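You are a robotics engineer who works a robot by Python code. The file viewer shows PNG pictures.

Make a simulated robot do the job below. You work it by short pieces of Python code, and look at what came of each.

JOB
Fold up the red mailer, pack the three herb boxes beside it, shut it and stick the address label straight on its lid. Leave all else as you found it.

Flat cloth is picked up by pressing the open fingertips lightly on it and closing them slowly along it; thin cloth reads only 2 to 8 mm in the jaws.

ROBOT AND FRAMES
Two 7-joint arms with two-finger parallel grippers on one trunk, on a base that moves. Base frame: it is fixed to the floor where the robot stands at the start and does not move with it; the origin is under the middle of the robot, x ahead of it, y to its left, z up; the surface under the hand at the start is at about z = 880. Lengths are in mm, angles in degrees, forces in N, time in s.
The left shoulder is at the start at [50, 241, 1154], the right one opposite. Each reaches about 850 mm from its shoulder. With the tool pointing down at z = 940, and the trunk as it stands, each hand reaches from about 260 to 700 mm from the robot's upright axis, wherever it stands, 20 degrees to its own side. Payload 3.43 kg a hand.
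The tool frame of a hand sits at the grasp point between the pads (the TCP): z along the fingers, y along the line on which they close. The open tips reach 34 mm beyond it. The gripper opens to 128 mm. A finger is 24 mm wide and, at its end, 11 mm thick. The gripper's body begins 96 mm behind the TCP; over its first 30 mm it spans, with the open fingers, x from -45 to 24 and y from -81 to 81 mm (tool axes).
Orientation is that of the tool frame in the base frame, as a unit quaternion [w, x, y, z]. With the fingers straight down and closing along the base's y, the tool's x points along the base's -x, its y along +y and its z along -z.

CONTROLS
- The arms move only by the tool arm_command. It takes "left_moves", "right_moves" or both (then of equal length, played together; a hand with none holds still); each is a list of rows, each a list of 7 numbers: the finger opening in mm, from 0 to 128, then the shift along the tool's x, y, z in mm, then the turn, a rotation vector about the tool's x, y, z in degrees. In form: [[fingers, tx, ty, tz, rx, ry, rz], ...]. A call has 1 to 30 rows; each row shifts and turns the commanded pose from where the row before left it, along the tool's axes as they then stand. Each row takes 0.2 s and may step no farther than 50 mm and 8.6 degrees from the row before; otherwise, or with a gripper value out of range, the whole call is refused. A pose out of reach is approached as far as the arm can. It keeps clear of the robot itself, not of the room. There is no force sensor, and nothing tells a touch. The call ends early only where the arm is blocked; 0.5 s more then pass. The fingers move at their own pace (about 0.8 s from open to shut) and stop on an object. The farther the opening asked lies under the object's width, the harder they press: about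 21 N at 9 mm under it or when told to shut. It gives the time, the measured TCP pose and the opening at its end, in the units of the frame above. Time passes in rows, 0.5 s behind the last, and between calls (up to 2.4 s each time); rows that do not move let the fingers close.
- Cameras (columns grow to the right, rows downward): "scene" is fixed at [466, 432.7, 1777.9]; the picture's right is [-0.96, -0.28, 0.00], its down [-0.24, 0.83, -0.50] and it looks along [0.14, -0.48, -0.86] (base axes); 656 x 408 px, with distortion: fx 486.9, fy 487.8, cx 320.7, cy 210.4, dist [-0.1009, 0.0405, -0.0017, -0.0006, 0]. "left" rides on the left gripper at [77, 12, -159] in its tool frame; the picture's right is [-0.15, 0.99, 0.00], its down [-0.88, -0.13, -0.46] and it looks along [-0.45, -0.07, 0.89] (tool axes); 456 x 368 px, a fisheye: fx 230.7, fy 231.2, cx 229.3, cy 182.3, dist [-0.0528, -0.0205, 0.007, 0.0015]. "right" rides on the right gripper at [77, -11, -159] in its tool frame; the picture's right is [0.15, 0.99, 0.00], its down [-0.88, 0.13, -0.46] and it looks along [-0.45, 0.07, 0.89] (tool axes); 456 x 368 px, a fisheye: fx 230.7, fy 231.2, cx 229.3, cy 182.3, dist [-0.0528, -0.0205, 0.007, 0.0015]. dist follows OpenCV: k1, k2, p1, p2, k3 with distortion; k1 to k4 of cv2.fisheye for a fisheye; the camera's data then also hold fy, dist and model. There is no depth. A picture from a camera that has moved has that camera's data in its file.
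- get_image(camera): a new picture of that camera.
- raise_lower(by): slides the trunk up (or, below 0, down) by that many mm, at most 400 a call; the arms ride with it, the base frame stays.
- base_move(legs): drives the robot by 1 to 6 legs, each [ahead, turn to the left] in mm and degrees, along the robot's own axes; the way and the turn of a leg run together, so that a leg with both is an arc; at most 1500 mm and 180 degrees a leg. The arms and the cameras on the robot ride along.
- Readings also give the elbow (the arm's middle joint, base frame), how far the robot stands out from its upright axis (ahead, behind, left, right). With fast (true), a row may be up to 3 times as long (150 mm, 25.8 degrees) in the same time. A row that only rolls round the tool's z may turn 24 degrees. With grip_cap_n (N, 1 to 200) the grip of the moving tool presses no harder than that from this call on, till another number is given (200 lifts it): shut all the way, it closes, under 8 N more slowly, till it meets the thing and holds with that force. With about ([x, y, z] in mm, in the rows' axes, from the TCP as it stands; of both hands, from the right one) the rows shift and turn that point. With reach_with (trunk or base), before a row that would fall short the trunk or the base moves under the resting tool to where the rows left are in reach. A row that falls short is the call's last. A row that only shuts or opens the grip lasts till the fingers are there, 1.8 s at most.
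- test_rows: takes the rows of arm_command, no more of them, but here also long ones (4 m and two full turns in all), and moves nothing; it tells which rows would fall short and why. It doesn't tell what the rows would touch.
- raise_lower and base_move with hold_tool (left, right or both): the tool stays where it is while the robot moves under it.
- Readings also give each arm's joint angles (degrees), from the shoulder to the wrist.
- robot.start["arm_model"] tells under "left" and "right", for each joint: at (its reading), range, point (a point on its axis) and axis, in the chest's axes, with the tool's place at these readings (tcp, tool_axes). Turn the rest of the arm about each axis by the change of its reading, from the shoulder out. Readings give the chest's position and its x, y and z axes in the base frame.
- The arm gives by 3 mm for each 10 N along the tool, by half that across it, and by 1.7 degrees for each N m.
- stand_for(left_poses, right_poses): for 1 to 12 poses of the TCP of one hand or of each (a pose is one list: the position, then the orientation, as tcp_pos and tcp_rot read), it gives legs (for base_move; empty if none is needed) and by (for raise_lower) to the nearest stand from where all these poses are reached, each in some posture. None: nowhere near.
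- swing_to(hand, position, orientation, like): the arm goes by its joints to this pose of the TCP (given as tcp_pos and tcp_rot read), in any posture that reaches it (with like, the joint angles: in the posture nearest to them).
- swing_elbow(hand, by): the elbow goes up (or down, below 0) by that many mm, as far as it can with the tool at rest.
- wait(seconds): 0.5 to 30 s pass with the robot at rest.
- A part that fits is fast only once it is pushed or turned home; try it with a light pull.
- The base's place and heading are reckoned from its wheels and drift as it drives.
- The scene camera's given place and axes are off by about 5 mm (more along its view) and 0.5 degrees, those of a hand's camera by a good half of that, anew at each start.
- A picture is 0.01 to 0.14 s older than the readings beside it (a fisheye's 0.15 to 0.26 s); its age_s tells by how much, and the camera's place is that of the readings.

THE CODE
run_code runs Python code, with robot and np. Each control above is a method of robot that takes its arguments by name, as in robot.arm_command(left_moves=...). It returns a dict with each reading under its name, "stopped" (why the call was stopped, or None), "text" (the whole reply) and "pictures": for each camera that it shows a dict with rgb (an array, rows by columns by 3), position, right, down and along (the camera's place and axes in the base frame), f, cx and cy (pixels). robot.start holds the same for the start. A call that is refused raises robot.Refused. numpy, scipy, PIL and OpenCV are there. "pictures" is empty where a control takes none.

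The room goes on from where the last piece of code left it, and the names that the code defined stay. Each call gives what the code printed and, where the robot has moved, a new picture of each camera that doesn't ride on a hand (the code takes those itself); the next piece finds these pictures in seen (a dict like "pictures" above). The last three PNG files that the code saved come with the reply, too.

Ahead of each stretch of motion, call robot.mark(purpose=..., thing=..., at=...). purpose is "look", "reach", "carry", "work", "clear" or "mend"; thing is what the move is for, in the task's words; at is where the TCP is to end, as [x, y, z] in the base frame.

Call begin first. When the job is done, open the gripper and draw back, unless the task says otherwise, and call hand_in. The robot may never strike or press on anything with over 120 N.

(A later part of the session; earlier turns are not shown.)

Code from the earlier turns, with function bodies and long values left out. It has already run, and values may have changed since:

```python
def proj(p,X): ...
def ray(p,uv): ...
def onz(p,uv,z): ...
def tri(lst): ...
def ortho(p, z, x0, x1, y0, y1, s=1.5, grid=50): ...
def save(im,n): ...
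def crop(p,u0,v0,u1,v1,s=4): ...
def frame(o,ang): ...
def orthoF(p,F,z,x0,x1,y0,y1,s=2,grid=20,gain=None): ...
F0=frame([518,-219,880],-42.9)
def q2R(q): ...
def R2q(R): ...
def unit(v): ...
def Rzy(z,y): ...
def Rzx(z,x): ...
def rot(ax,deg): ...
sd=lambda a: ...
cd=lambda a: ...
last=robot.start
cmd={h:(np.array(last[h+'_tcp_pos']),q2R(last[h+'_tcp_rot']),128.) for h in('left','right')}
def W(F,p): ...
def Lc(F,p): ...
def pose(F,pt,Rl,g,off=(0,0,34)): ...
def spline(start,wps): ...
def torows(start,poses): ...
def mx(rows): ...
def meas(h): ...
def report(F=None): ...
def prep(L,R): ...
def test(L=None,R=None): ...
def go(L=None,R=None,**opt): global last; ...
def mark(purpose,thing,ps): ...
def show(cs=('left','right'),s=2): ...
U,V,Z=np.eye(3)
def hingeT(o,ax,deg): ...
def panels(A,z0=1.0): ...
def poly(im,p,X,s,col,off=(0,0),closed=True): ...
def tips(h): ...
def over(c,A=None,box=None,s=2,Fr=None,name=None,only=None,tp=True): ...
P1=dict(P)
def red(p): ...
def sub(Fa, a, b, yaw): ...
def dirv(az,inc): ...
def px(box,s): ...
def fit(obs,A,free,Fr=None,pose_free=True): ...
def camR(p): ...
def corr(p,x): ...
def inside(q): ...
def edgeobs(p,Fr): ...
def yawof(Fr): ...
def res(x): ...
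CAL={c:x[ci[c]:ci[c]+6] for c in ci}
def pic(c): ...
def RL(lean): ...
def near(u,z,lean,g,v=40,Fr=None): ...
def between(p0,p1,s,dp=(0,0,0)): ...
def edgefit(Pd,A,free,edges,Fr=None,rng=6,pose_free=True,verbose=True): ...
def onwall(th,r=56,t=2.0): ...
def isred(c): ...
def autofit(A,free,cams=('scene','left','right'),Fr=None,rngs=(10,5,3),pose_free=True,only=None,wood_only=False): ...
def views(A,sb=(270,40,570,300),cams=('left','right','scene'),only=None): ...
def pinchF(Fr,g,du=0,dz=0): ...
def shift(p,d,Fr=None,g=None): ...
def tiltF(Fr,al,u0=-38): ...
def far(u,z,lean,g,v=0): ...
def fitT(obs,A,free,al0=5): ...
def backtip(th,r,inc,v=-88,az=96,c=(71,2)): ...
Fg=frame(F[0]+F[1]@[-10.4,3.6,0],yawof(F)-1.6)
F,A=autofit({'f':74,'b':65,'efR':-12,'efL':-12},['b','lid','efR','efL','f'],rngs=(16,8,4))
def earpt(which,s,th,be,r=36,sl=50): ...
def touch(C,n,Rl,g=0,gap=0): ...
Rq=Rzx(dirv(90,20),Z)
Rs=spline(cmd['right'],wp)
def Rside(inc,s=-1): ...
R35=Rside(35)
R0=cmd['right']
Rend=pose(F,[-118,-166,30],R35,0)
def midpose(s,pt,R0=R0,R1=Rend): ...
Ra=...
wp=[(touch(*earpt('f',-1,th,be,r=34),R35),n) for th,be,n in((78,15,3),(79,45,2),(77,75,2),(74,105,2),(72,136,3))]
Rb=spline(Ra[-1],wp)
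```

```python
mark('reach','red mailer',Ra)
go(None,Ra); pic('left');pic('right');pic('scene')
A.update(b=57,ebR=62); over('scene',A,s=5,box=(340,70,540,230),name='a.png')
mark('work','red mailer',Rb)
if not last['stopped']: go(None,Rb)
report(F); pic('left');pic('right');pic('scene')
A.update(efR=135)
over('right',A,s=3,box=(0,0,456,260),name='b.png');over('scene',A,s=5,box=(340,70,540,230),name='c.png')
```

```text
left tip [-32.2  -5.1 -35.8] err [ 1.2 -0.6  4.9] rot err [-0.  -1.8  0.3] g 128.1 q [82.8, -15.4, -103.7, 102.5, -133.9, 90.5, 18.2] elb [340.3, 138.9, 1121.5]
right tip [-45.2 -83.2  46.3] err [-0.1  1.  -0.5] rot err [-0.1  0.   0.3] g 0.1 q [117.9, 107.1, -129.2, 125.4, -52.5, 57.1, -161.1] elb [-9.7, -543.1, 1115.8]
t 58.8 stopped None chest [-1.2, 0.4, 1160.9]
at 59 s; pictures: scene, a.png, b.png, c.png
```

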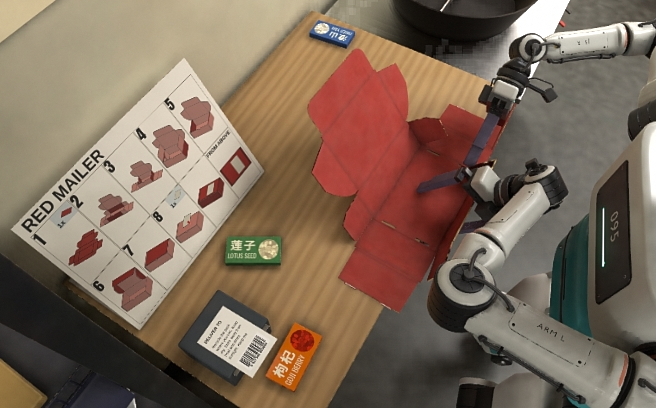

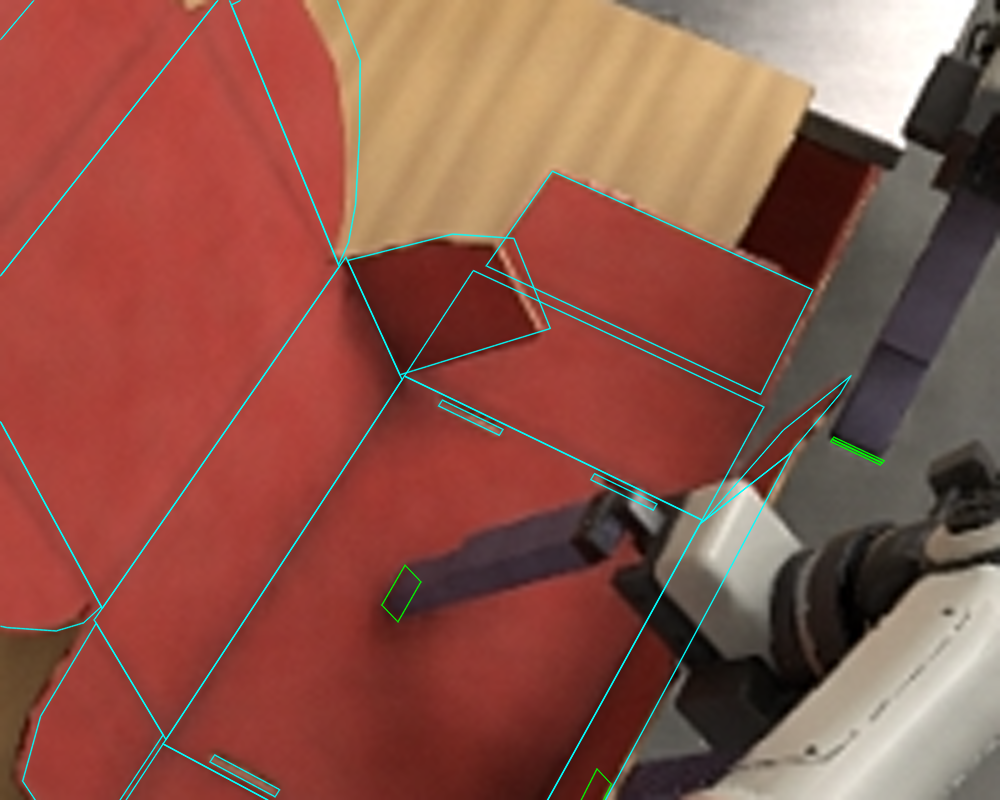

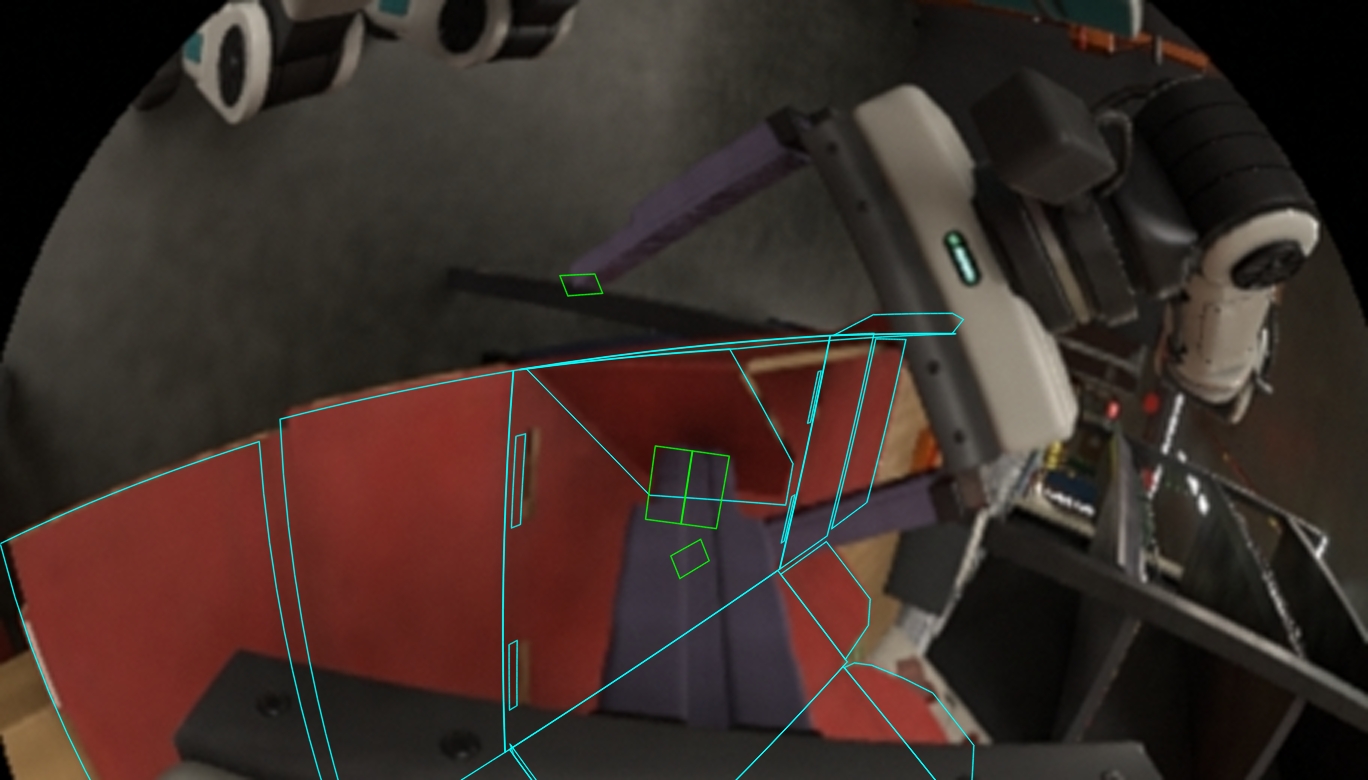

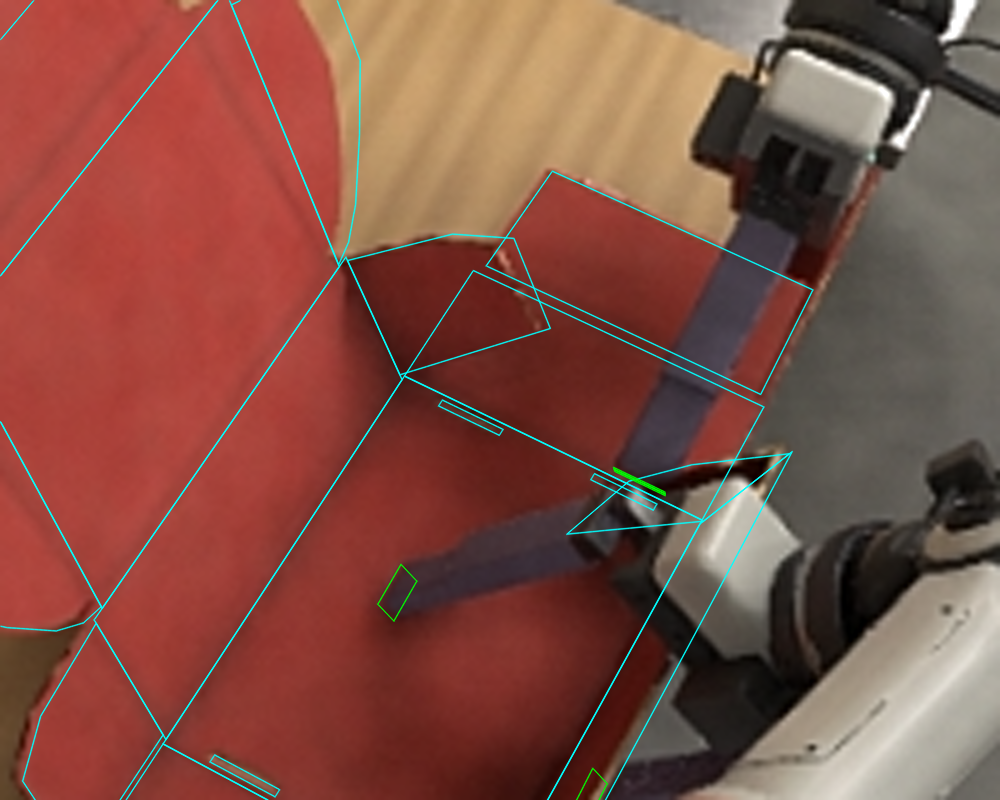

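```python
_,A2=autofit(A,['b','lid','ebR'],cams=('scene','left'),rngs=(16,8,4),pose_free=False,only=['lid','tuck','flL','flR','ebL','ebR'])
A=A2
print(panels({**A,'ebR':90})['ebR'])
print(panels({**A,'efR':90})['efR'])
over('left',A,s=3,box=(0,0,456,260),name='a.png')
save(orthoF(corr(P1['left'],CAL['left']),frame(F0[0]+[-2.1,2.85,0],-42.98),2.6,-160,100,60,290,5,10,2.),'b.png')
```

```text
T [  30.4 -167.     0. ] yaw -1.4 {'b': 49.2, 'lid': 4.5, 'ebR': 74.6} n 46 med 0.56
[[  77.  -112.5    3.3]
 [  22.8 -112.5   50. ]
 [  56.8 -112.5   89.4]
 [  82.8 -112.5   82.8]
 [ 121.4 -112.5   54.7]]
[[ -75.9 -112.5    3.9]
 [  -7.3 -112.5   24.3]
 [ -22.8 -112.5   76. ]
 [ -49.2 -112.5   80.7]
 [ -95.6 -112.5   70. ]]
at 59 s; pictures: a.png, b.png
```

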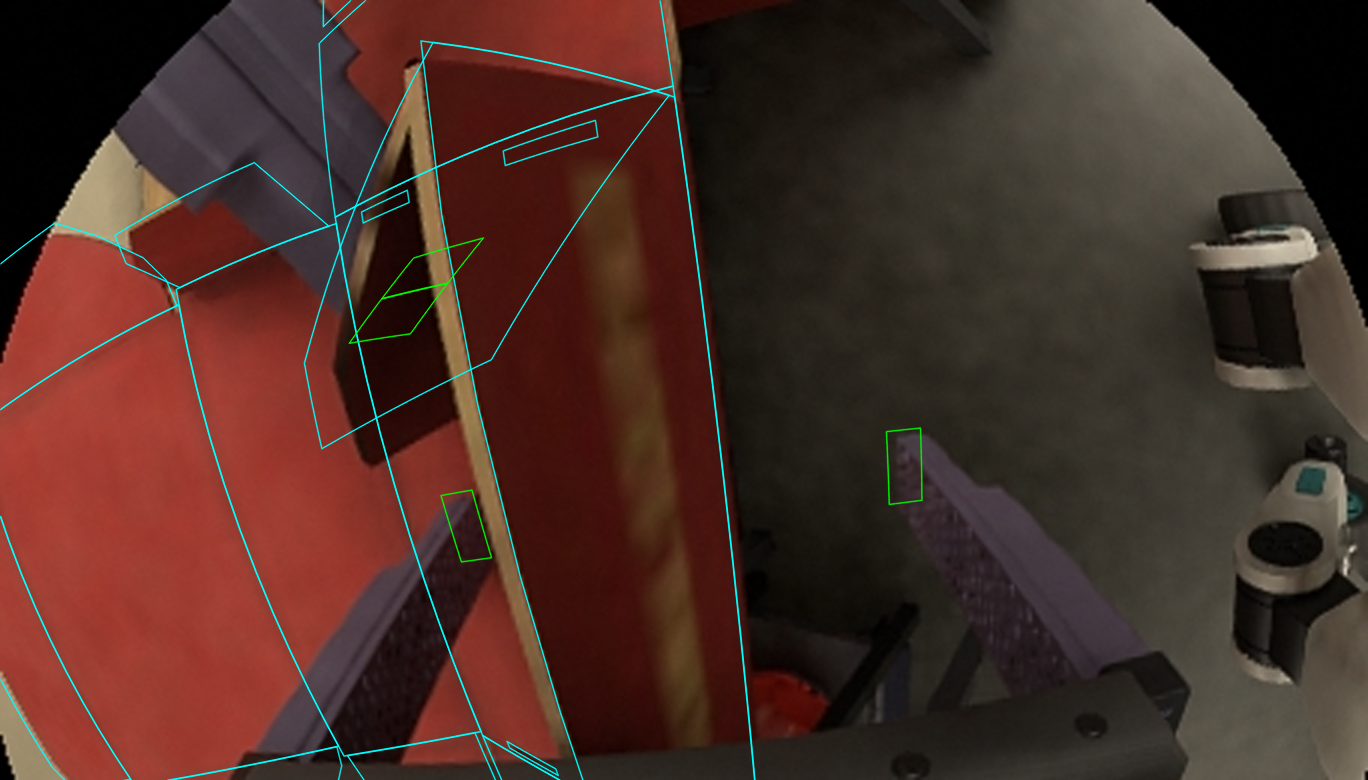

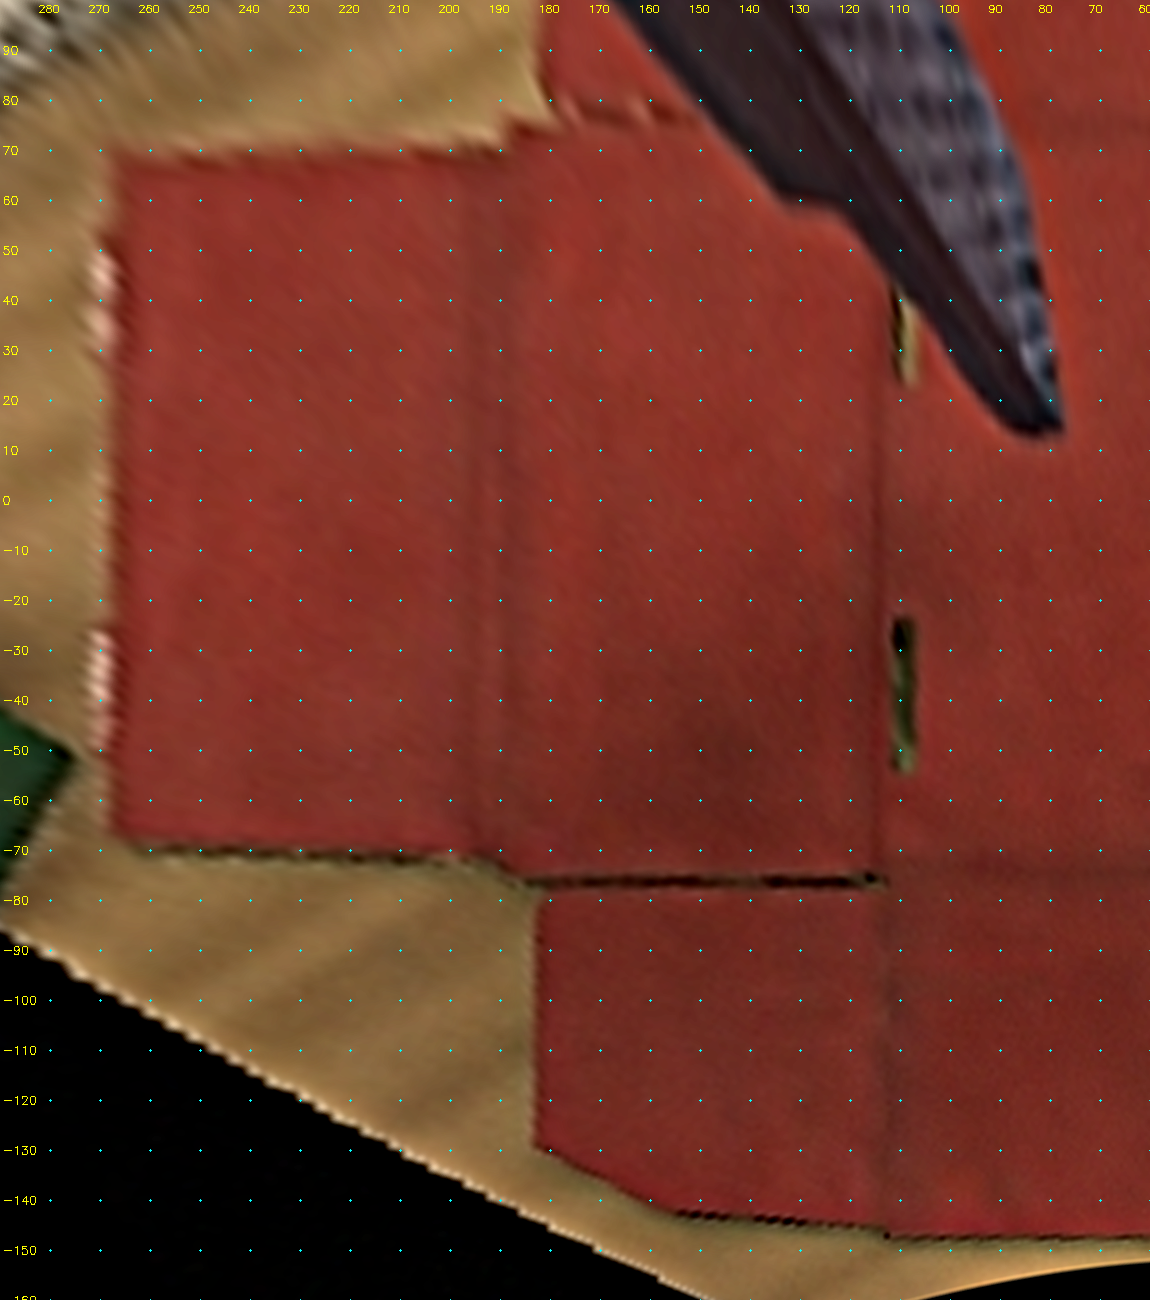

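```python
def RLs(tilt,lean=0): return rot(-V,lean)@Rzx(dirv(-90,90-tilt),-V*cd(tilt)+Z*sd(tilt)) 
print(RLs(0,34)-RL(34))
Lw=[(pose(F,[-42,-3,-8],RLs(0,26),128),3),(pose(F,[-50,8,50],RLs(3,12),128),4),(pose(F,[-38,60,98],RLs(18,2),120),4),(pose(F,[25,175,100],RLs(48),108),6),(pose(F,[92,205,90],RLs(64),108),5)]
La=[cmd['left']]*3+spline(cmd['left'],Lw)
Lin=pose(F,[96,68,31],RLs(65),108)
Lb=spline(La[-1],[(pose(F,[96,150,66],RLs(65),108),3),(Lin,4)])
Rwait=pose(F,[-58,-300,22],R35,0)
Ra=spline(cmd['right'],[(pose(F,[-38,-135,46],R35,0),4),(pose(F,[-46,-200,40],R35,0),4),(Rwait,6)])
test(La[1::2]+Lb,Ra[1::2]); print(mx(torows(cmd['left'],La)))
```

```text
[[-0.  0.  0.]
 [ 0.  0. -0.]
 [ 0.  0.  0.]]
19 {'left_moves': (np.float64(55.3), np.float64(10.9)), 'right_moves': (np.float64(41.9), np.float64(0.0))}
right hand would fall short: row 7, 8, 9, 10, 11, 12, 13, 14, 15, 16, 17, 18, 19 (row 7: joint 6, 7 at its end (1 is at the shoulder); short by 11.0 mm and 0.0 degrees; another posture of the arm reaches the last pose; with reach_with the robot looks for a place from which the rows are in reach)
(np.float64(28.0), np.float64(5.5))
at 59 s; pictures: scene
```

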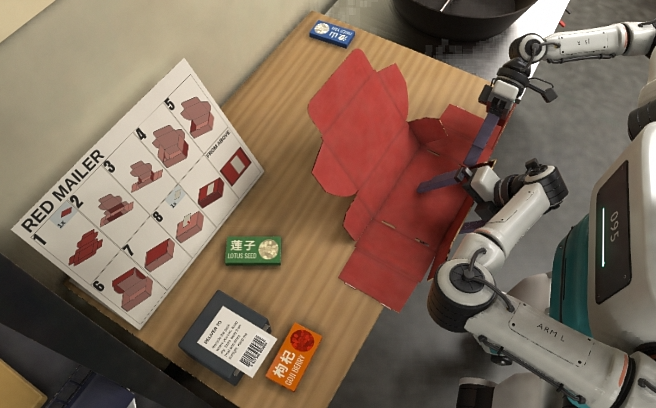

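```python
def Rsw(inc,yaw=0,s=-1): return rot(Z,s*yaw)@Rside(inc,s)
def sidept(al,ga,r,u,s=-1):
    P1=np.array([74*cd(al),1.3+74*sd(al)]); P2=P1+6.5*np.array([cd(al+ga/2),sd(al+ga/2)]); ph=al+ga
    n=np.array([sd(ph),-cd(ph)]); C=P2+r*np.array([cd(ph),sd(ph)])+1.3*n
    return np.array([u,s*(114.5+C[0]),C[1]]),np.array([0,s*n[0],n[1]])
for yaw,inc in((20,40),(30,40),(30,35),(40,35)):
    Rw=Rsw(inc,yaw); Rwait=pose(F,[-80,-292,18],Rw,0)
    Ra=spline(cmd['right'],[(pose(F,[-38,-135,46],R35,0),2),(pose(F,[-50,-200,40],Rsw(inc,yaw*.6),0),2),(Rwait,3),(pose(F,[-75,-285,-12],Rw,0),2),(pose(F,[-58,-252,-22],Rw,0),2)])
    wp=[(touch(*sidept(al,ga,52,u),Rsw(i,y)),2) for al,ga,u,i,y in((15,6,-55,inc,yaw),(35,14,-45,inc,yaw*.8),(60,26,-20,40,yaw*.4),(80,38,0,45,0),(90,50,0,55,0),(90,90,0,60,0),(90,135,0,82,0),(90,180,0,90,0))]
    print(yaw,inc); test(None,Ra+spline(Ra[-1],wp))
```

```text
20 40
27 {'right_moves': (np.float64(40.3), np.float64(11.4))}
every row is in reach
30 40
27 {'right_moves': (np.float64(40.0), np.float64(11.4))}
every row is in reach
30 35
27 {'right_moves': (np.float64(41.3), np.float64(11.4))}
every row is in reach
40 35
27 {'right_moves': (np.float64(41.3), np.float64(13.9))}
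right hand would fall short: row 7, 8 (row 7: joint 2, 7 at its end (1 is at the shoulder); short by 6.0 mm and 1.0 degrees; another posture of the arm reaches the last pose; with reach_with the robot looks for a place from which the rows are in reach)
at 59 s; pictures: scene
```

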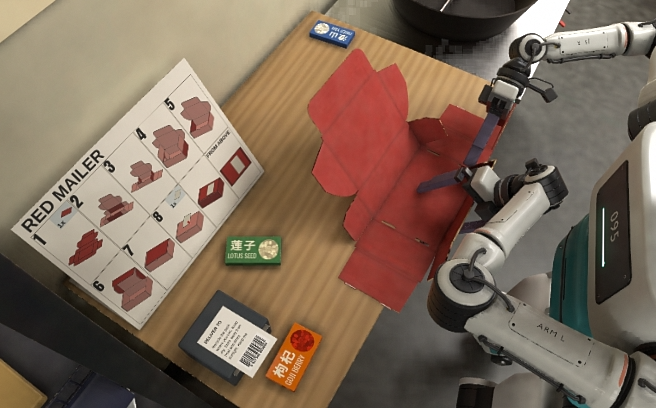

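```python
Rw=Rsw(40,20); Rwait=pose(F,[-75,-292,20],Rw,0)
Ra=spline(cmd['right'],[(pose(F,[-38,-135,46],R35,0),4),(pose(F,[-50,-200,40],Rsw(39,12),0),4),(Rwait,6)])
mark('reach','red mailer',La)
go(La,Ra); report(F); pic('left');pic('right');pic('scene')
A.update(efR=68)
F,A=autofit(A,['b','lid','ebR','efR','f','efL','ebL'],rngs=(12,8,4))
views(A,sb=(280,20,580,320))
```

```text
left tip [ 92.1 204.4  90.9] err [ 0.2 -0.6  0.9] rot err [ 0.  -0.1 -0.2] g 108.0 q [65.7, 19.3, -47.5, 53.4, -65.6, 89.7, -78.2] elb [329.5, 329.8, 1049.3]
right tip [ -75.1 -290.4   19.9] err [ 0.1  1.5 -0.2] rot err [0.2 0.3 0.2] g 0.1 q [111.1, 136.6, -110.5, 112.1, -56.9, 79.9, -170.4] elb [-144.4, -468.3, 1075.4]
t 64.7 stopped None chest [0.2, -0.4, 1157.4]
T [  30.2 -167.5    0. ] yaw -0.9 {'b': 52.8, 'lid': -0.1, 'ebR': 71.3, 'efR': 75.4, 'f': 70.7, 'efL': -8.8, 'ebL': 0.6} n 169 med 0.64
at 65 s; pictures: scene, a.png, b.png, c.png
```

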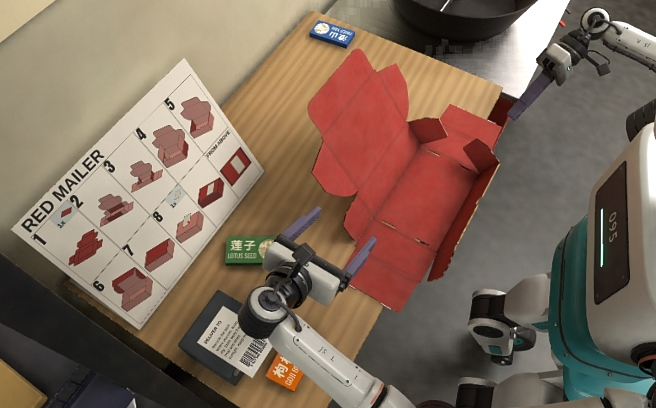

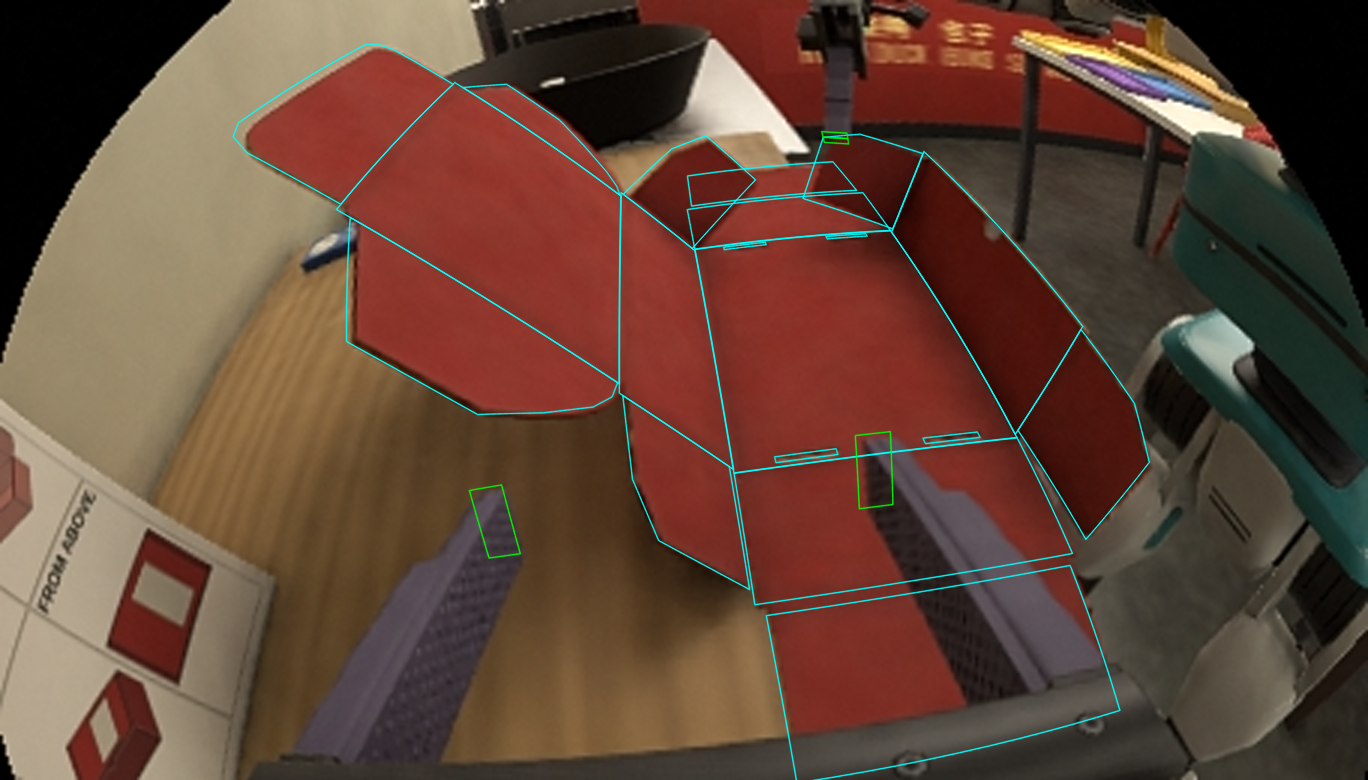

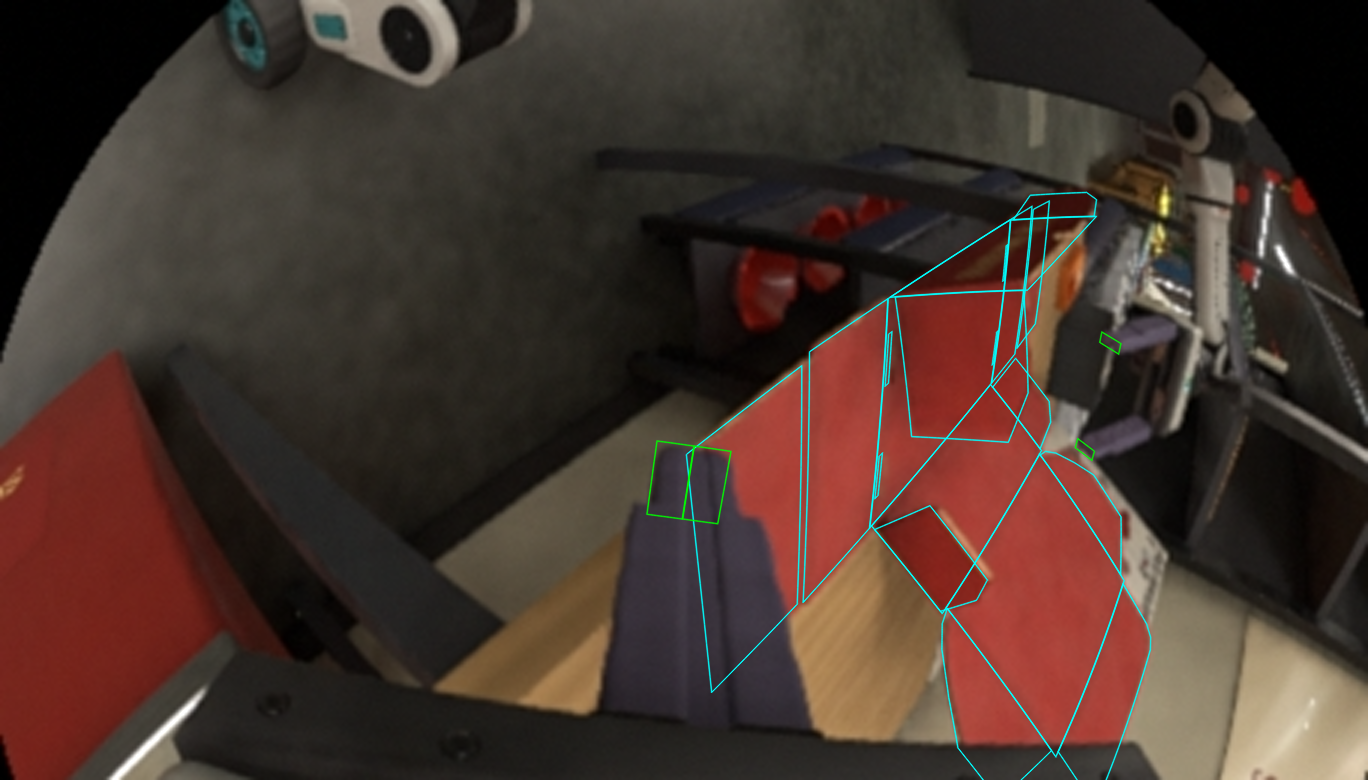

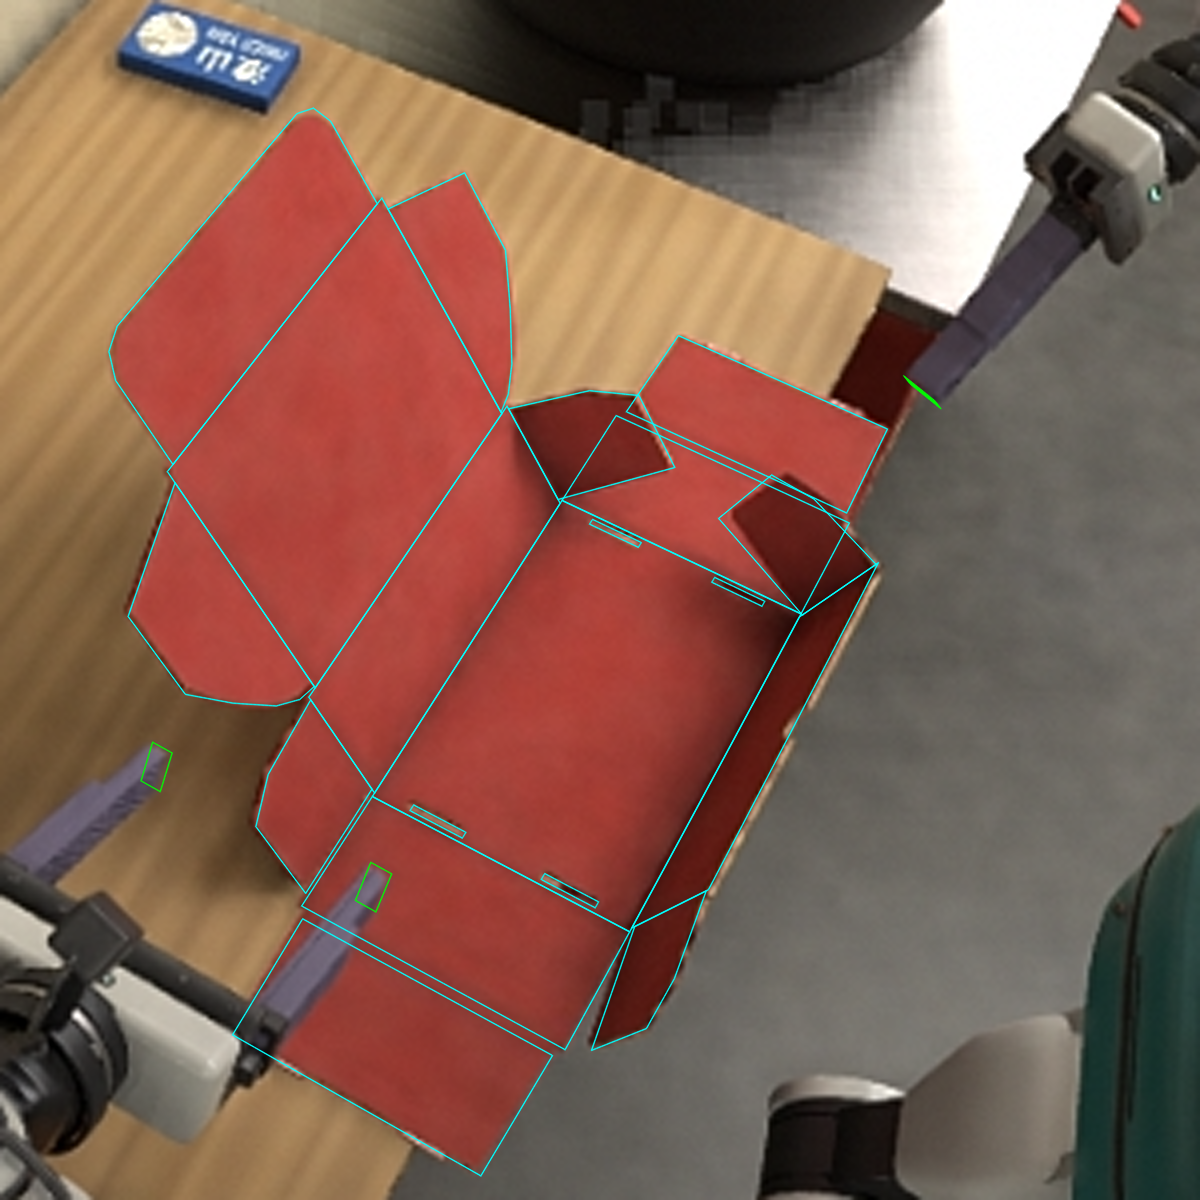

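```python
RL65=RLs(65)
Lb=spline(cmd['left'],[(pose(F,[102,150,66],RL65,94),3),(pose(F,[110,72,33],RL65,76),4),(pose(F,[115,68,31],RL65,44),3),(pose(F,[99,68,31],RL65,16),3),(pose(F,[83,68,31],RL65,0),4)])
Lb+=[Lb[-1]]*2
mark('reach','red mailer',Lb)
go(Lb,None); report(F); pic('left');pic('right');pic('scene')
Fg=frame(W(F,[8,0,0]),yawof(F)); A.update(b=90,lid=0,ebR=68,efR=68)
F,A=autofit(A,['b','lid','ebR','efR','f'],Fr=Fg,rngs=(12,8,4))
views(A,sb=(280,20,580,320))
```

```text
left tip [81.9 67.7 30.8] err [-1.1 -0.3 -0.2] rot err [0.1 0.2 0.2] g 2.6 q [57.1, 10.6, -53.2, 62.4, -71.5, 72.9, -72.8] elb [314.7, 282.0, 999.5]
right tip [ -78.8 -289.    20.7] err [-1.1  1.7  0.5] rot err [0.3 0.2 0.2] g 0.1 q [111.0, 136.7, -110.3, 112.2, -56.9, 80.0, -170.5] elb [-148.8, -468.2, 1075.9]
t 68.6 stopped None chest [0.0, -0.4, 1157.5]
T [  39.8 -169.9    0. ] yaw -0.7 {'b': 85.1, 'lid': 8.2, 'ebR': 88.2, 'efR': 85.1, 'f': 69.9} n 120 med 0.56
at 69 s; pictures: scene, a.png, b.png, c.png
```

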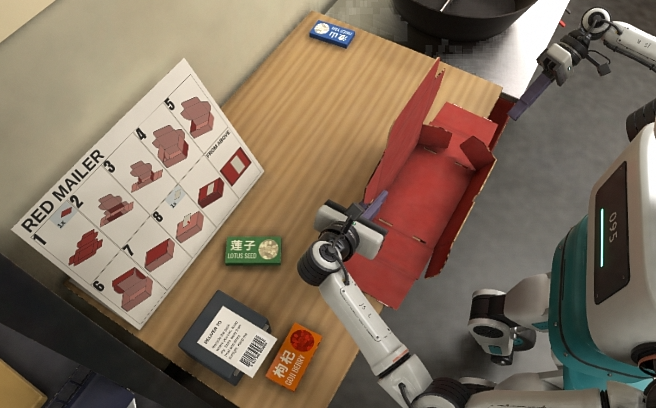

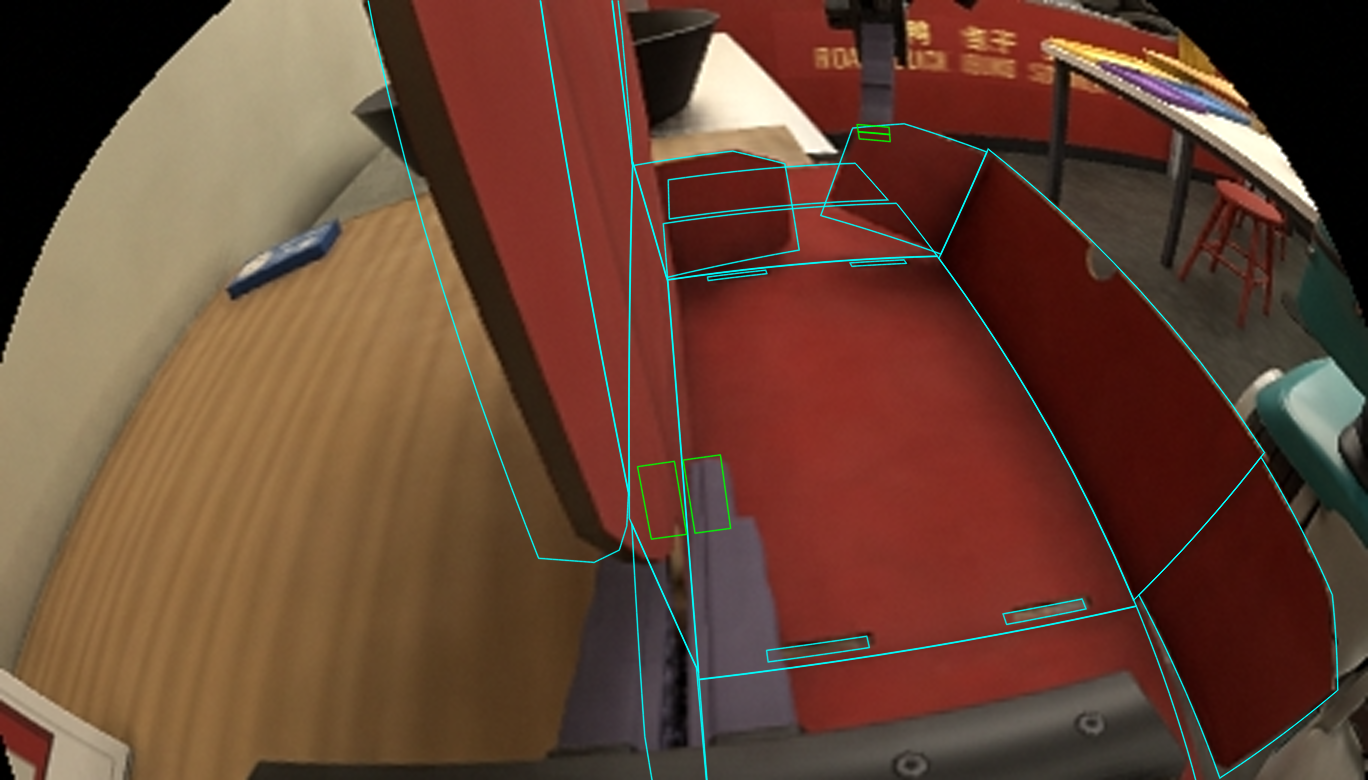

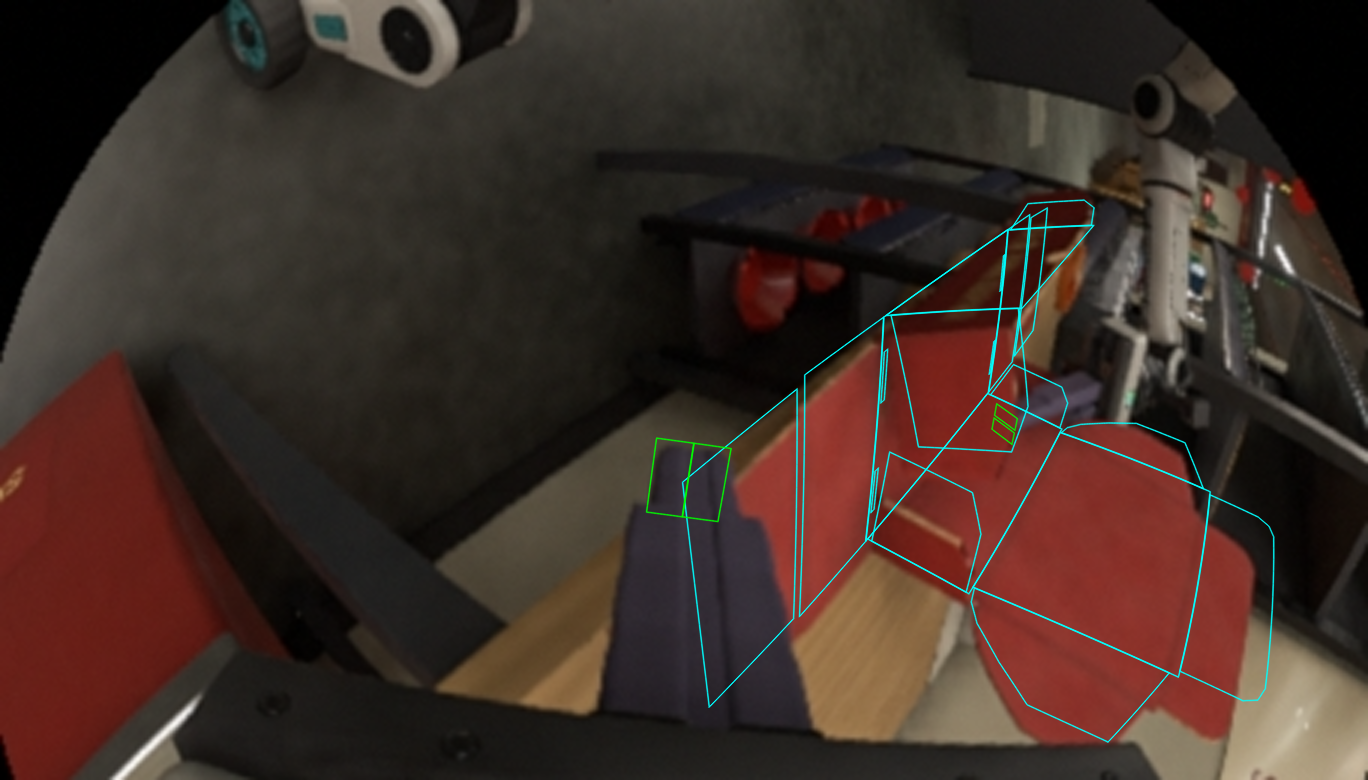

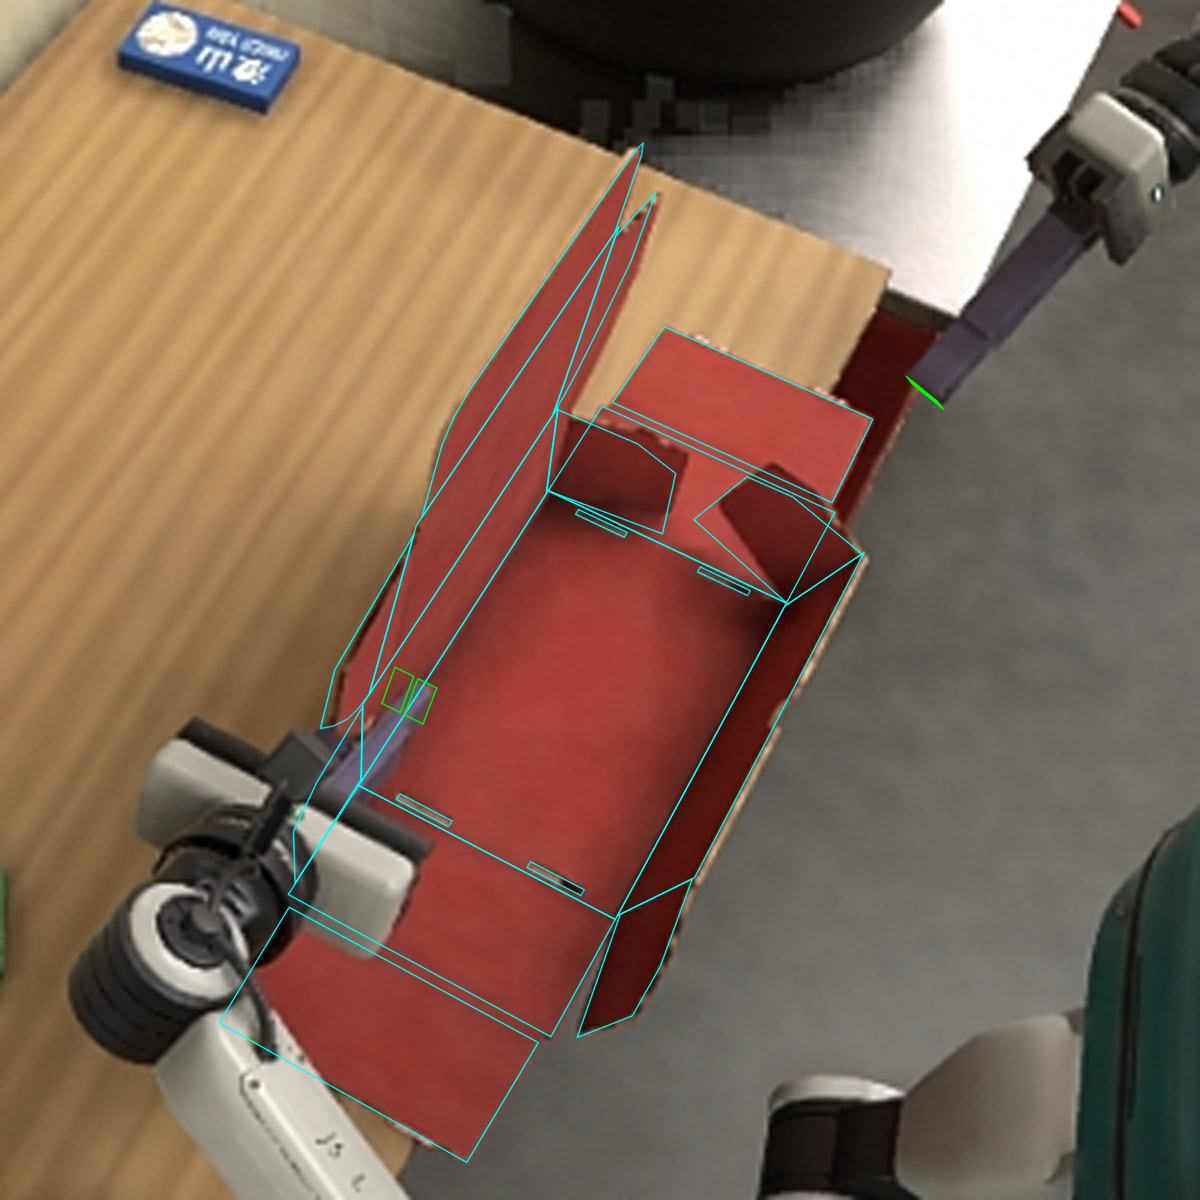

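```python
def about(p,pt,ax,deg,Fr=None):
    Fr=Fr or F; R=rot(Fr[1]@np.array(ax,float),deg); c=W(Fr,pt); return (c+R@(p[0]-c),R@p[1],p[2])
Lup=cmd['left']
Ls=spline(cmd['left'],[(about(Lup,[74,0,1.3],V,4),4)])
def inner(al,ga,r,u,inc,g,s=-1,dz=0,dv=0):
    C,n=sidept(al,ga,r,u,s); Rl=Rsw(inc,0,s); yy=-s*(g/2)   # pad edge of the inner finger
    return pose(F,C+[0,dv,dz],Rl,g,(0,yy,34))
Ra=spline(cmd['right'],[(pose(F,[-72,-289,-8],Rw,0),3),(pose(F,[-57,-257,-29],Rw,0),3)])
wp=[(touch(*sidept(al,ga,r,u),Rsw(i,y)),n) for al,ga,r,u,i,y,n in((10,4,58,-56,40,20,4),(30,8,56,-46,40,17,3),(55,14,54,-22,40,9,3),(78,20,52,-3,44,2,3),(90,30,50,0,52,0,3))]
Rb=spline(Ra[-1],wp)
test(Ls,Ra+Rb)
mark('reach','red mailer',Ra); go(Ls,Ra); report(F); pic('right'); pic('scene')
A.update(b=86,lid=3,ebR=68,efR=68)
over('right',A,s=3,box=(0,0,456,260),name='a.png'); over('scene',A,s=5,box=(380,60,580,220),name='b.png')
```

```text
22 {'left_moves': (np.float64(1.1), np.float64(1.4)), 'right_moves': (np.float64(25.8), np.float64(3.5))}
every row is in reach
left tip [76.8 69.1 30.4] err [ 1.  -0.9 -0.5] rot err [ 0.1 -0.1  0.1] g 2.6 q [58.6, 8.9, -53.4, 58.1, -70.4, 75.2, -71.6] elb [321.2, 272.6, 1010.9]
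right tip [ -56.3 -256.3  -28.5] err [0.7 0.6 0.4] rot err [ 0.2  0.1 -0. ] g 0.1 q [118.0, 132.2, -124.3, 110.9, -62.3, 71.6, -170.3] elb [-119.7, -484.3, 1058.0]
t 70.2 stopped None chest [-0.9, 0.6, 1159.0]
at 70 s; pictures: scene, a.png, b.png
```

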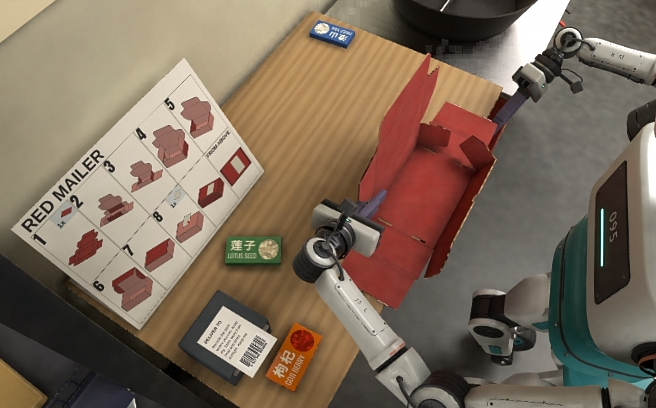

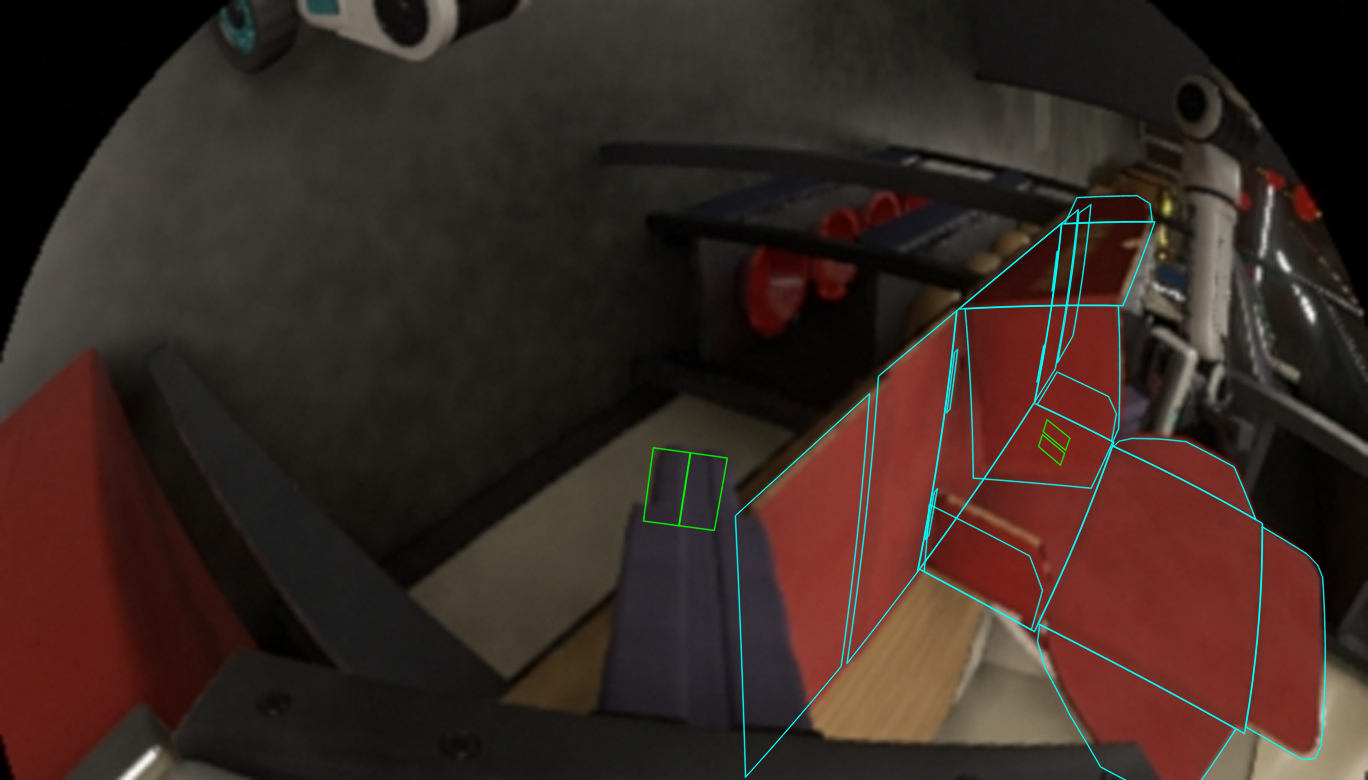

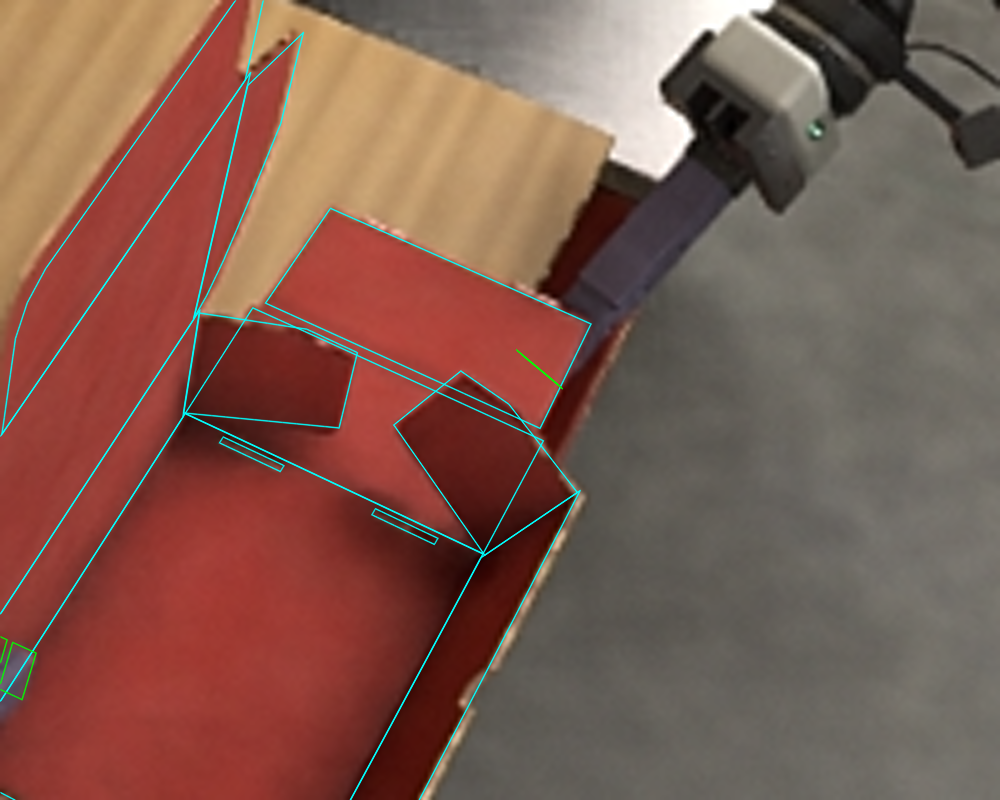

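```python
wp=[(touch(*sidept(al,ga,r,u),Rsw(i,y)),n) for al,ga,r,u,i,y,n in((9,3,58,-56,40,20,4),(17,5,57,-25,40,14,3),(27,7,56,22,40,6,3),(52,12,54,28,40,2,3),(76,18,52,12,44,0,3),(90,30,50,0,52,0,4))]
for w in wp: print(Lc(F,w[0][0]+w[0][1][:,2]*34))
Rb=spline(cmd['right'],wp)
Lb=lambda th:about(Lup,[74,0,1.3],V,90-th)
Ls=spline(cmd['left'],[(Lb(74),6),(Lb(74),8),(Lb(87),6)])
test(Ls,Rb)
```

```text
[ -56.  -253.    15.5]
[ -25.  -248.6   35.6]
[  22.  -239.1   59.7]
[  28.  -196.9  108.9]
[  12.  -137.1  132. ]
[ -0.  -92.2 127.4]
20 {'left_moves': (np.float64(2.4), np.float64(3.1)), 'right_moves': (np.float64(25.2), np.float64(2.9))}
every row is in reach
at 70 s; pictures: scene
```

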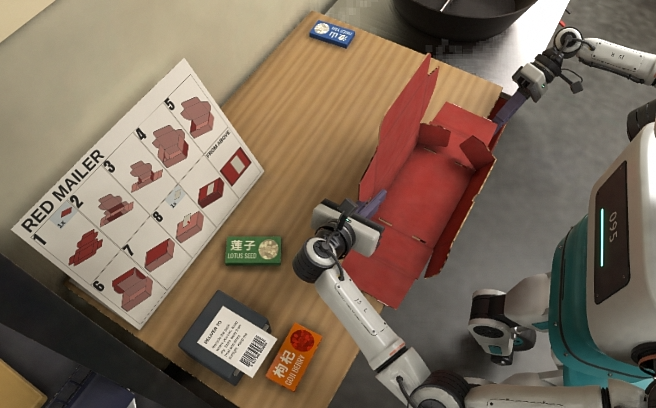

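```python
Rb=spline(cmd['right'],wp[:3]+[(wp[3][0],4)])
Ls=spline(cmd['left'],[(Lb(74),6)])
mark('work','red mailer',Rb); go(Ls,Rb); report(F); pic('right'); pic('scene'); pic('left')
A.update(b=74,oR=55,iR=12,ebR=75,efR=75)
views(A,sb=(300,20,600,320))
```

```text
left tip [83.5 68.6 30.6] err [ 1.7 -1.3  0.3] rot err [-0.4  0.3  0.3] g 2.6 q [63.3, 2.5, -53.7, 42.0, -66.6, 83.0, -68.6] elb [331.4, 240.1, 1029.6]
right tip [  28.3 -195.4  108.2] err [ 0.3  1.5 -0.7] rot err [ 0.   0.1 -0.2] g 0.1 q [124.4, 100.5, -118.1, 99.4, -47.2, 81.4, -163.4] elb [20.9, -548.9, 1129.5]
t 73.4 stopped None chest [-1.0, 0.6, 1158.6]
at 73 s; pictures: scene, a.png, b.png, c.png
```

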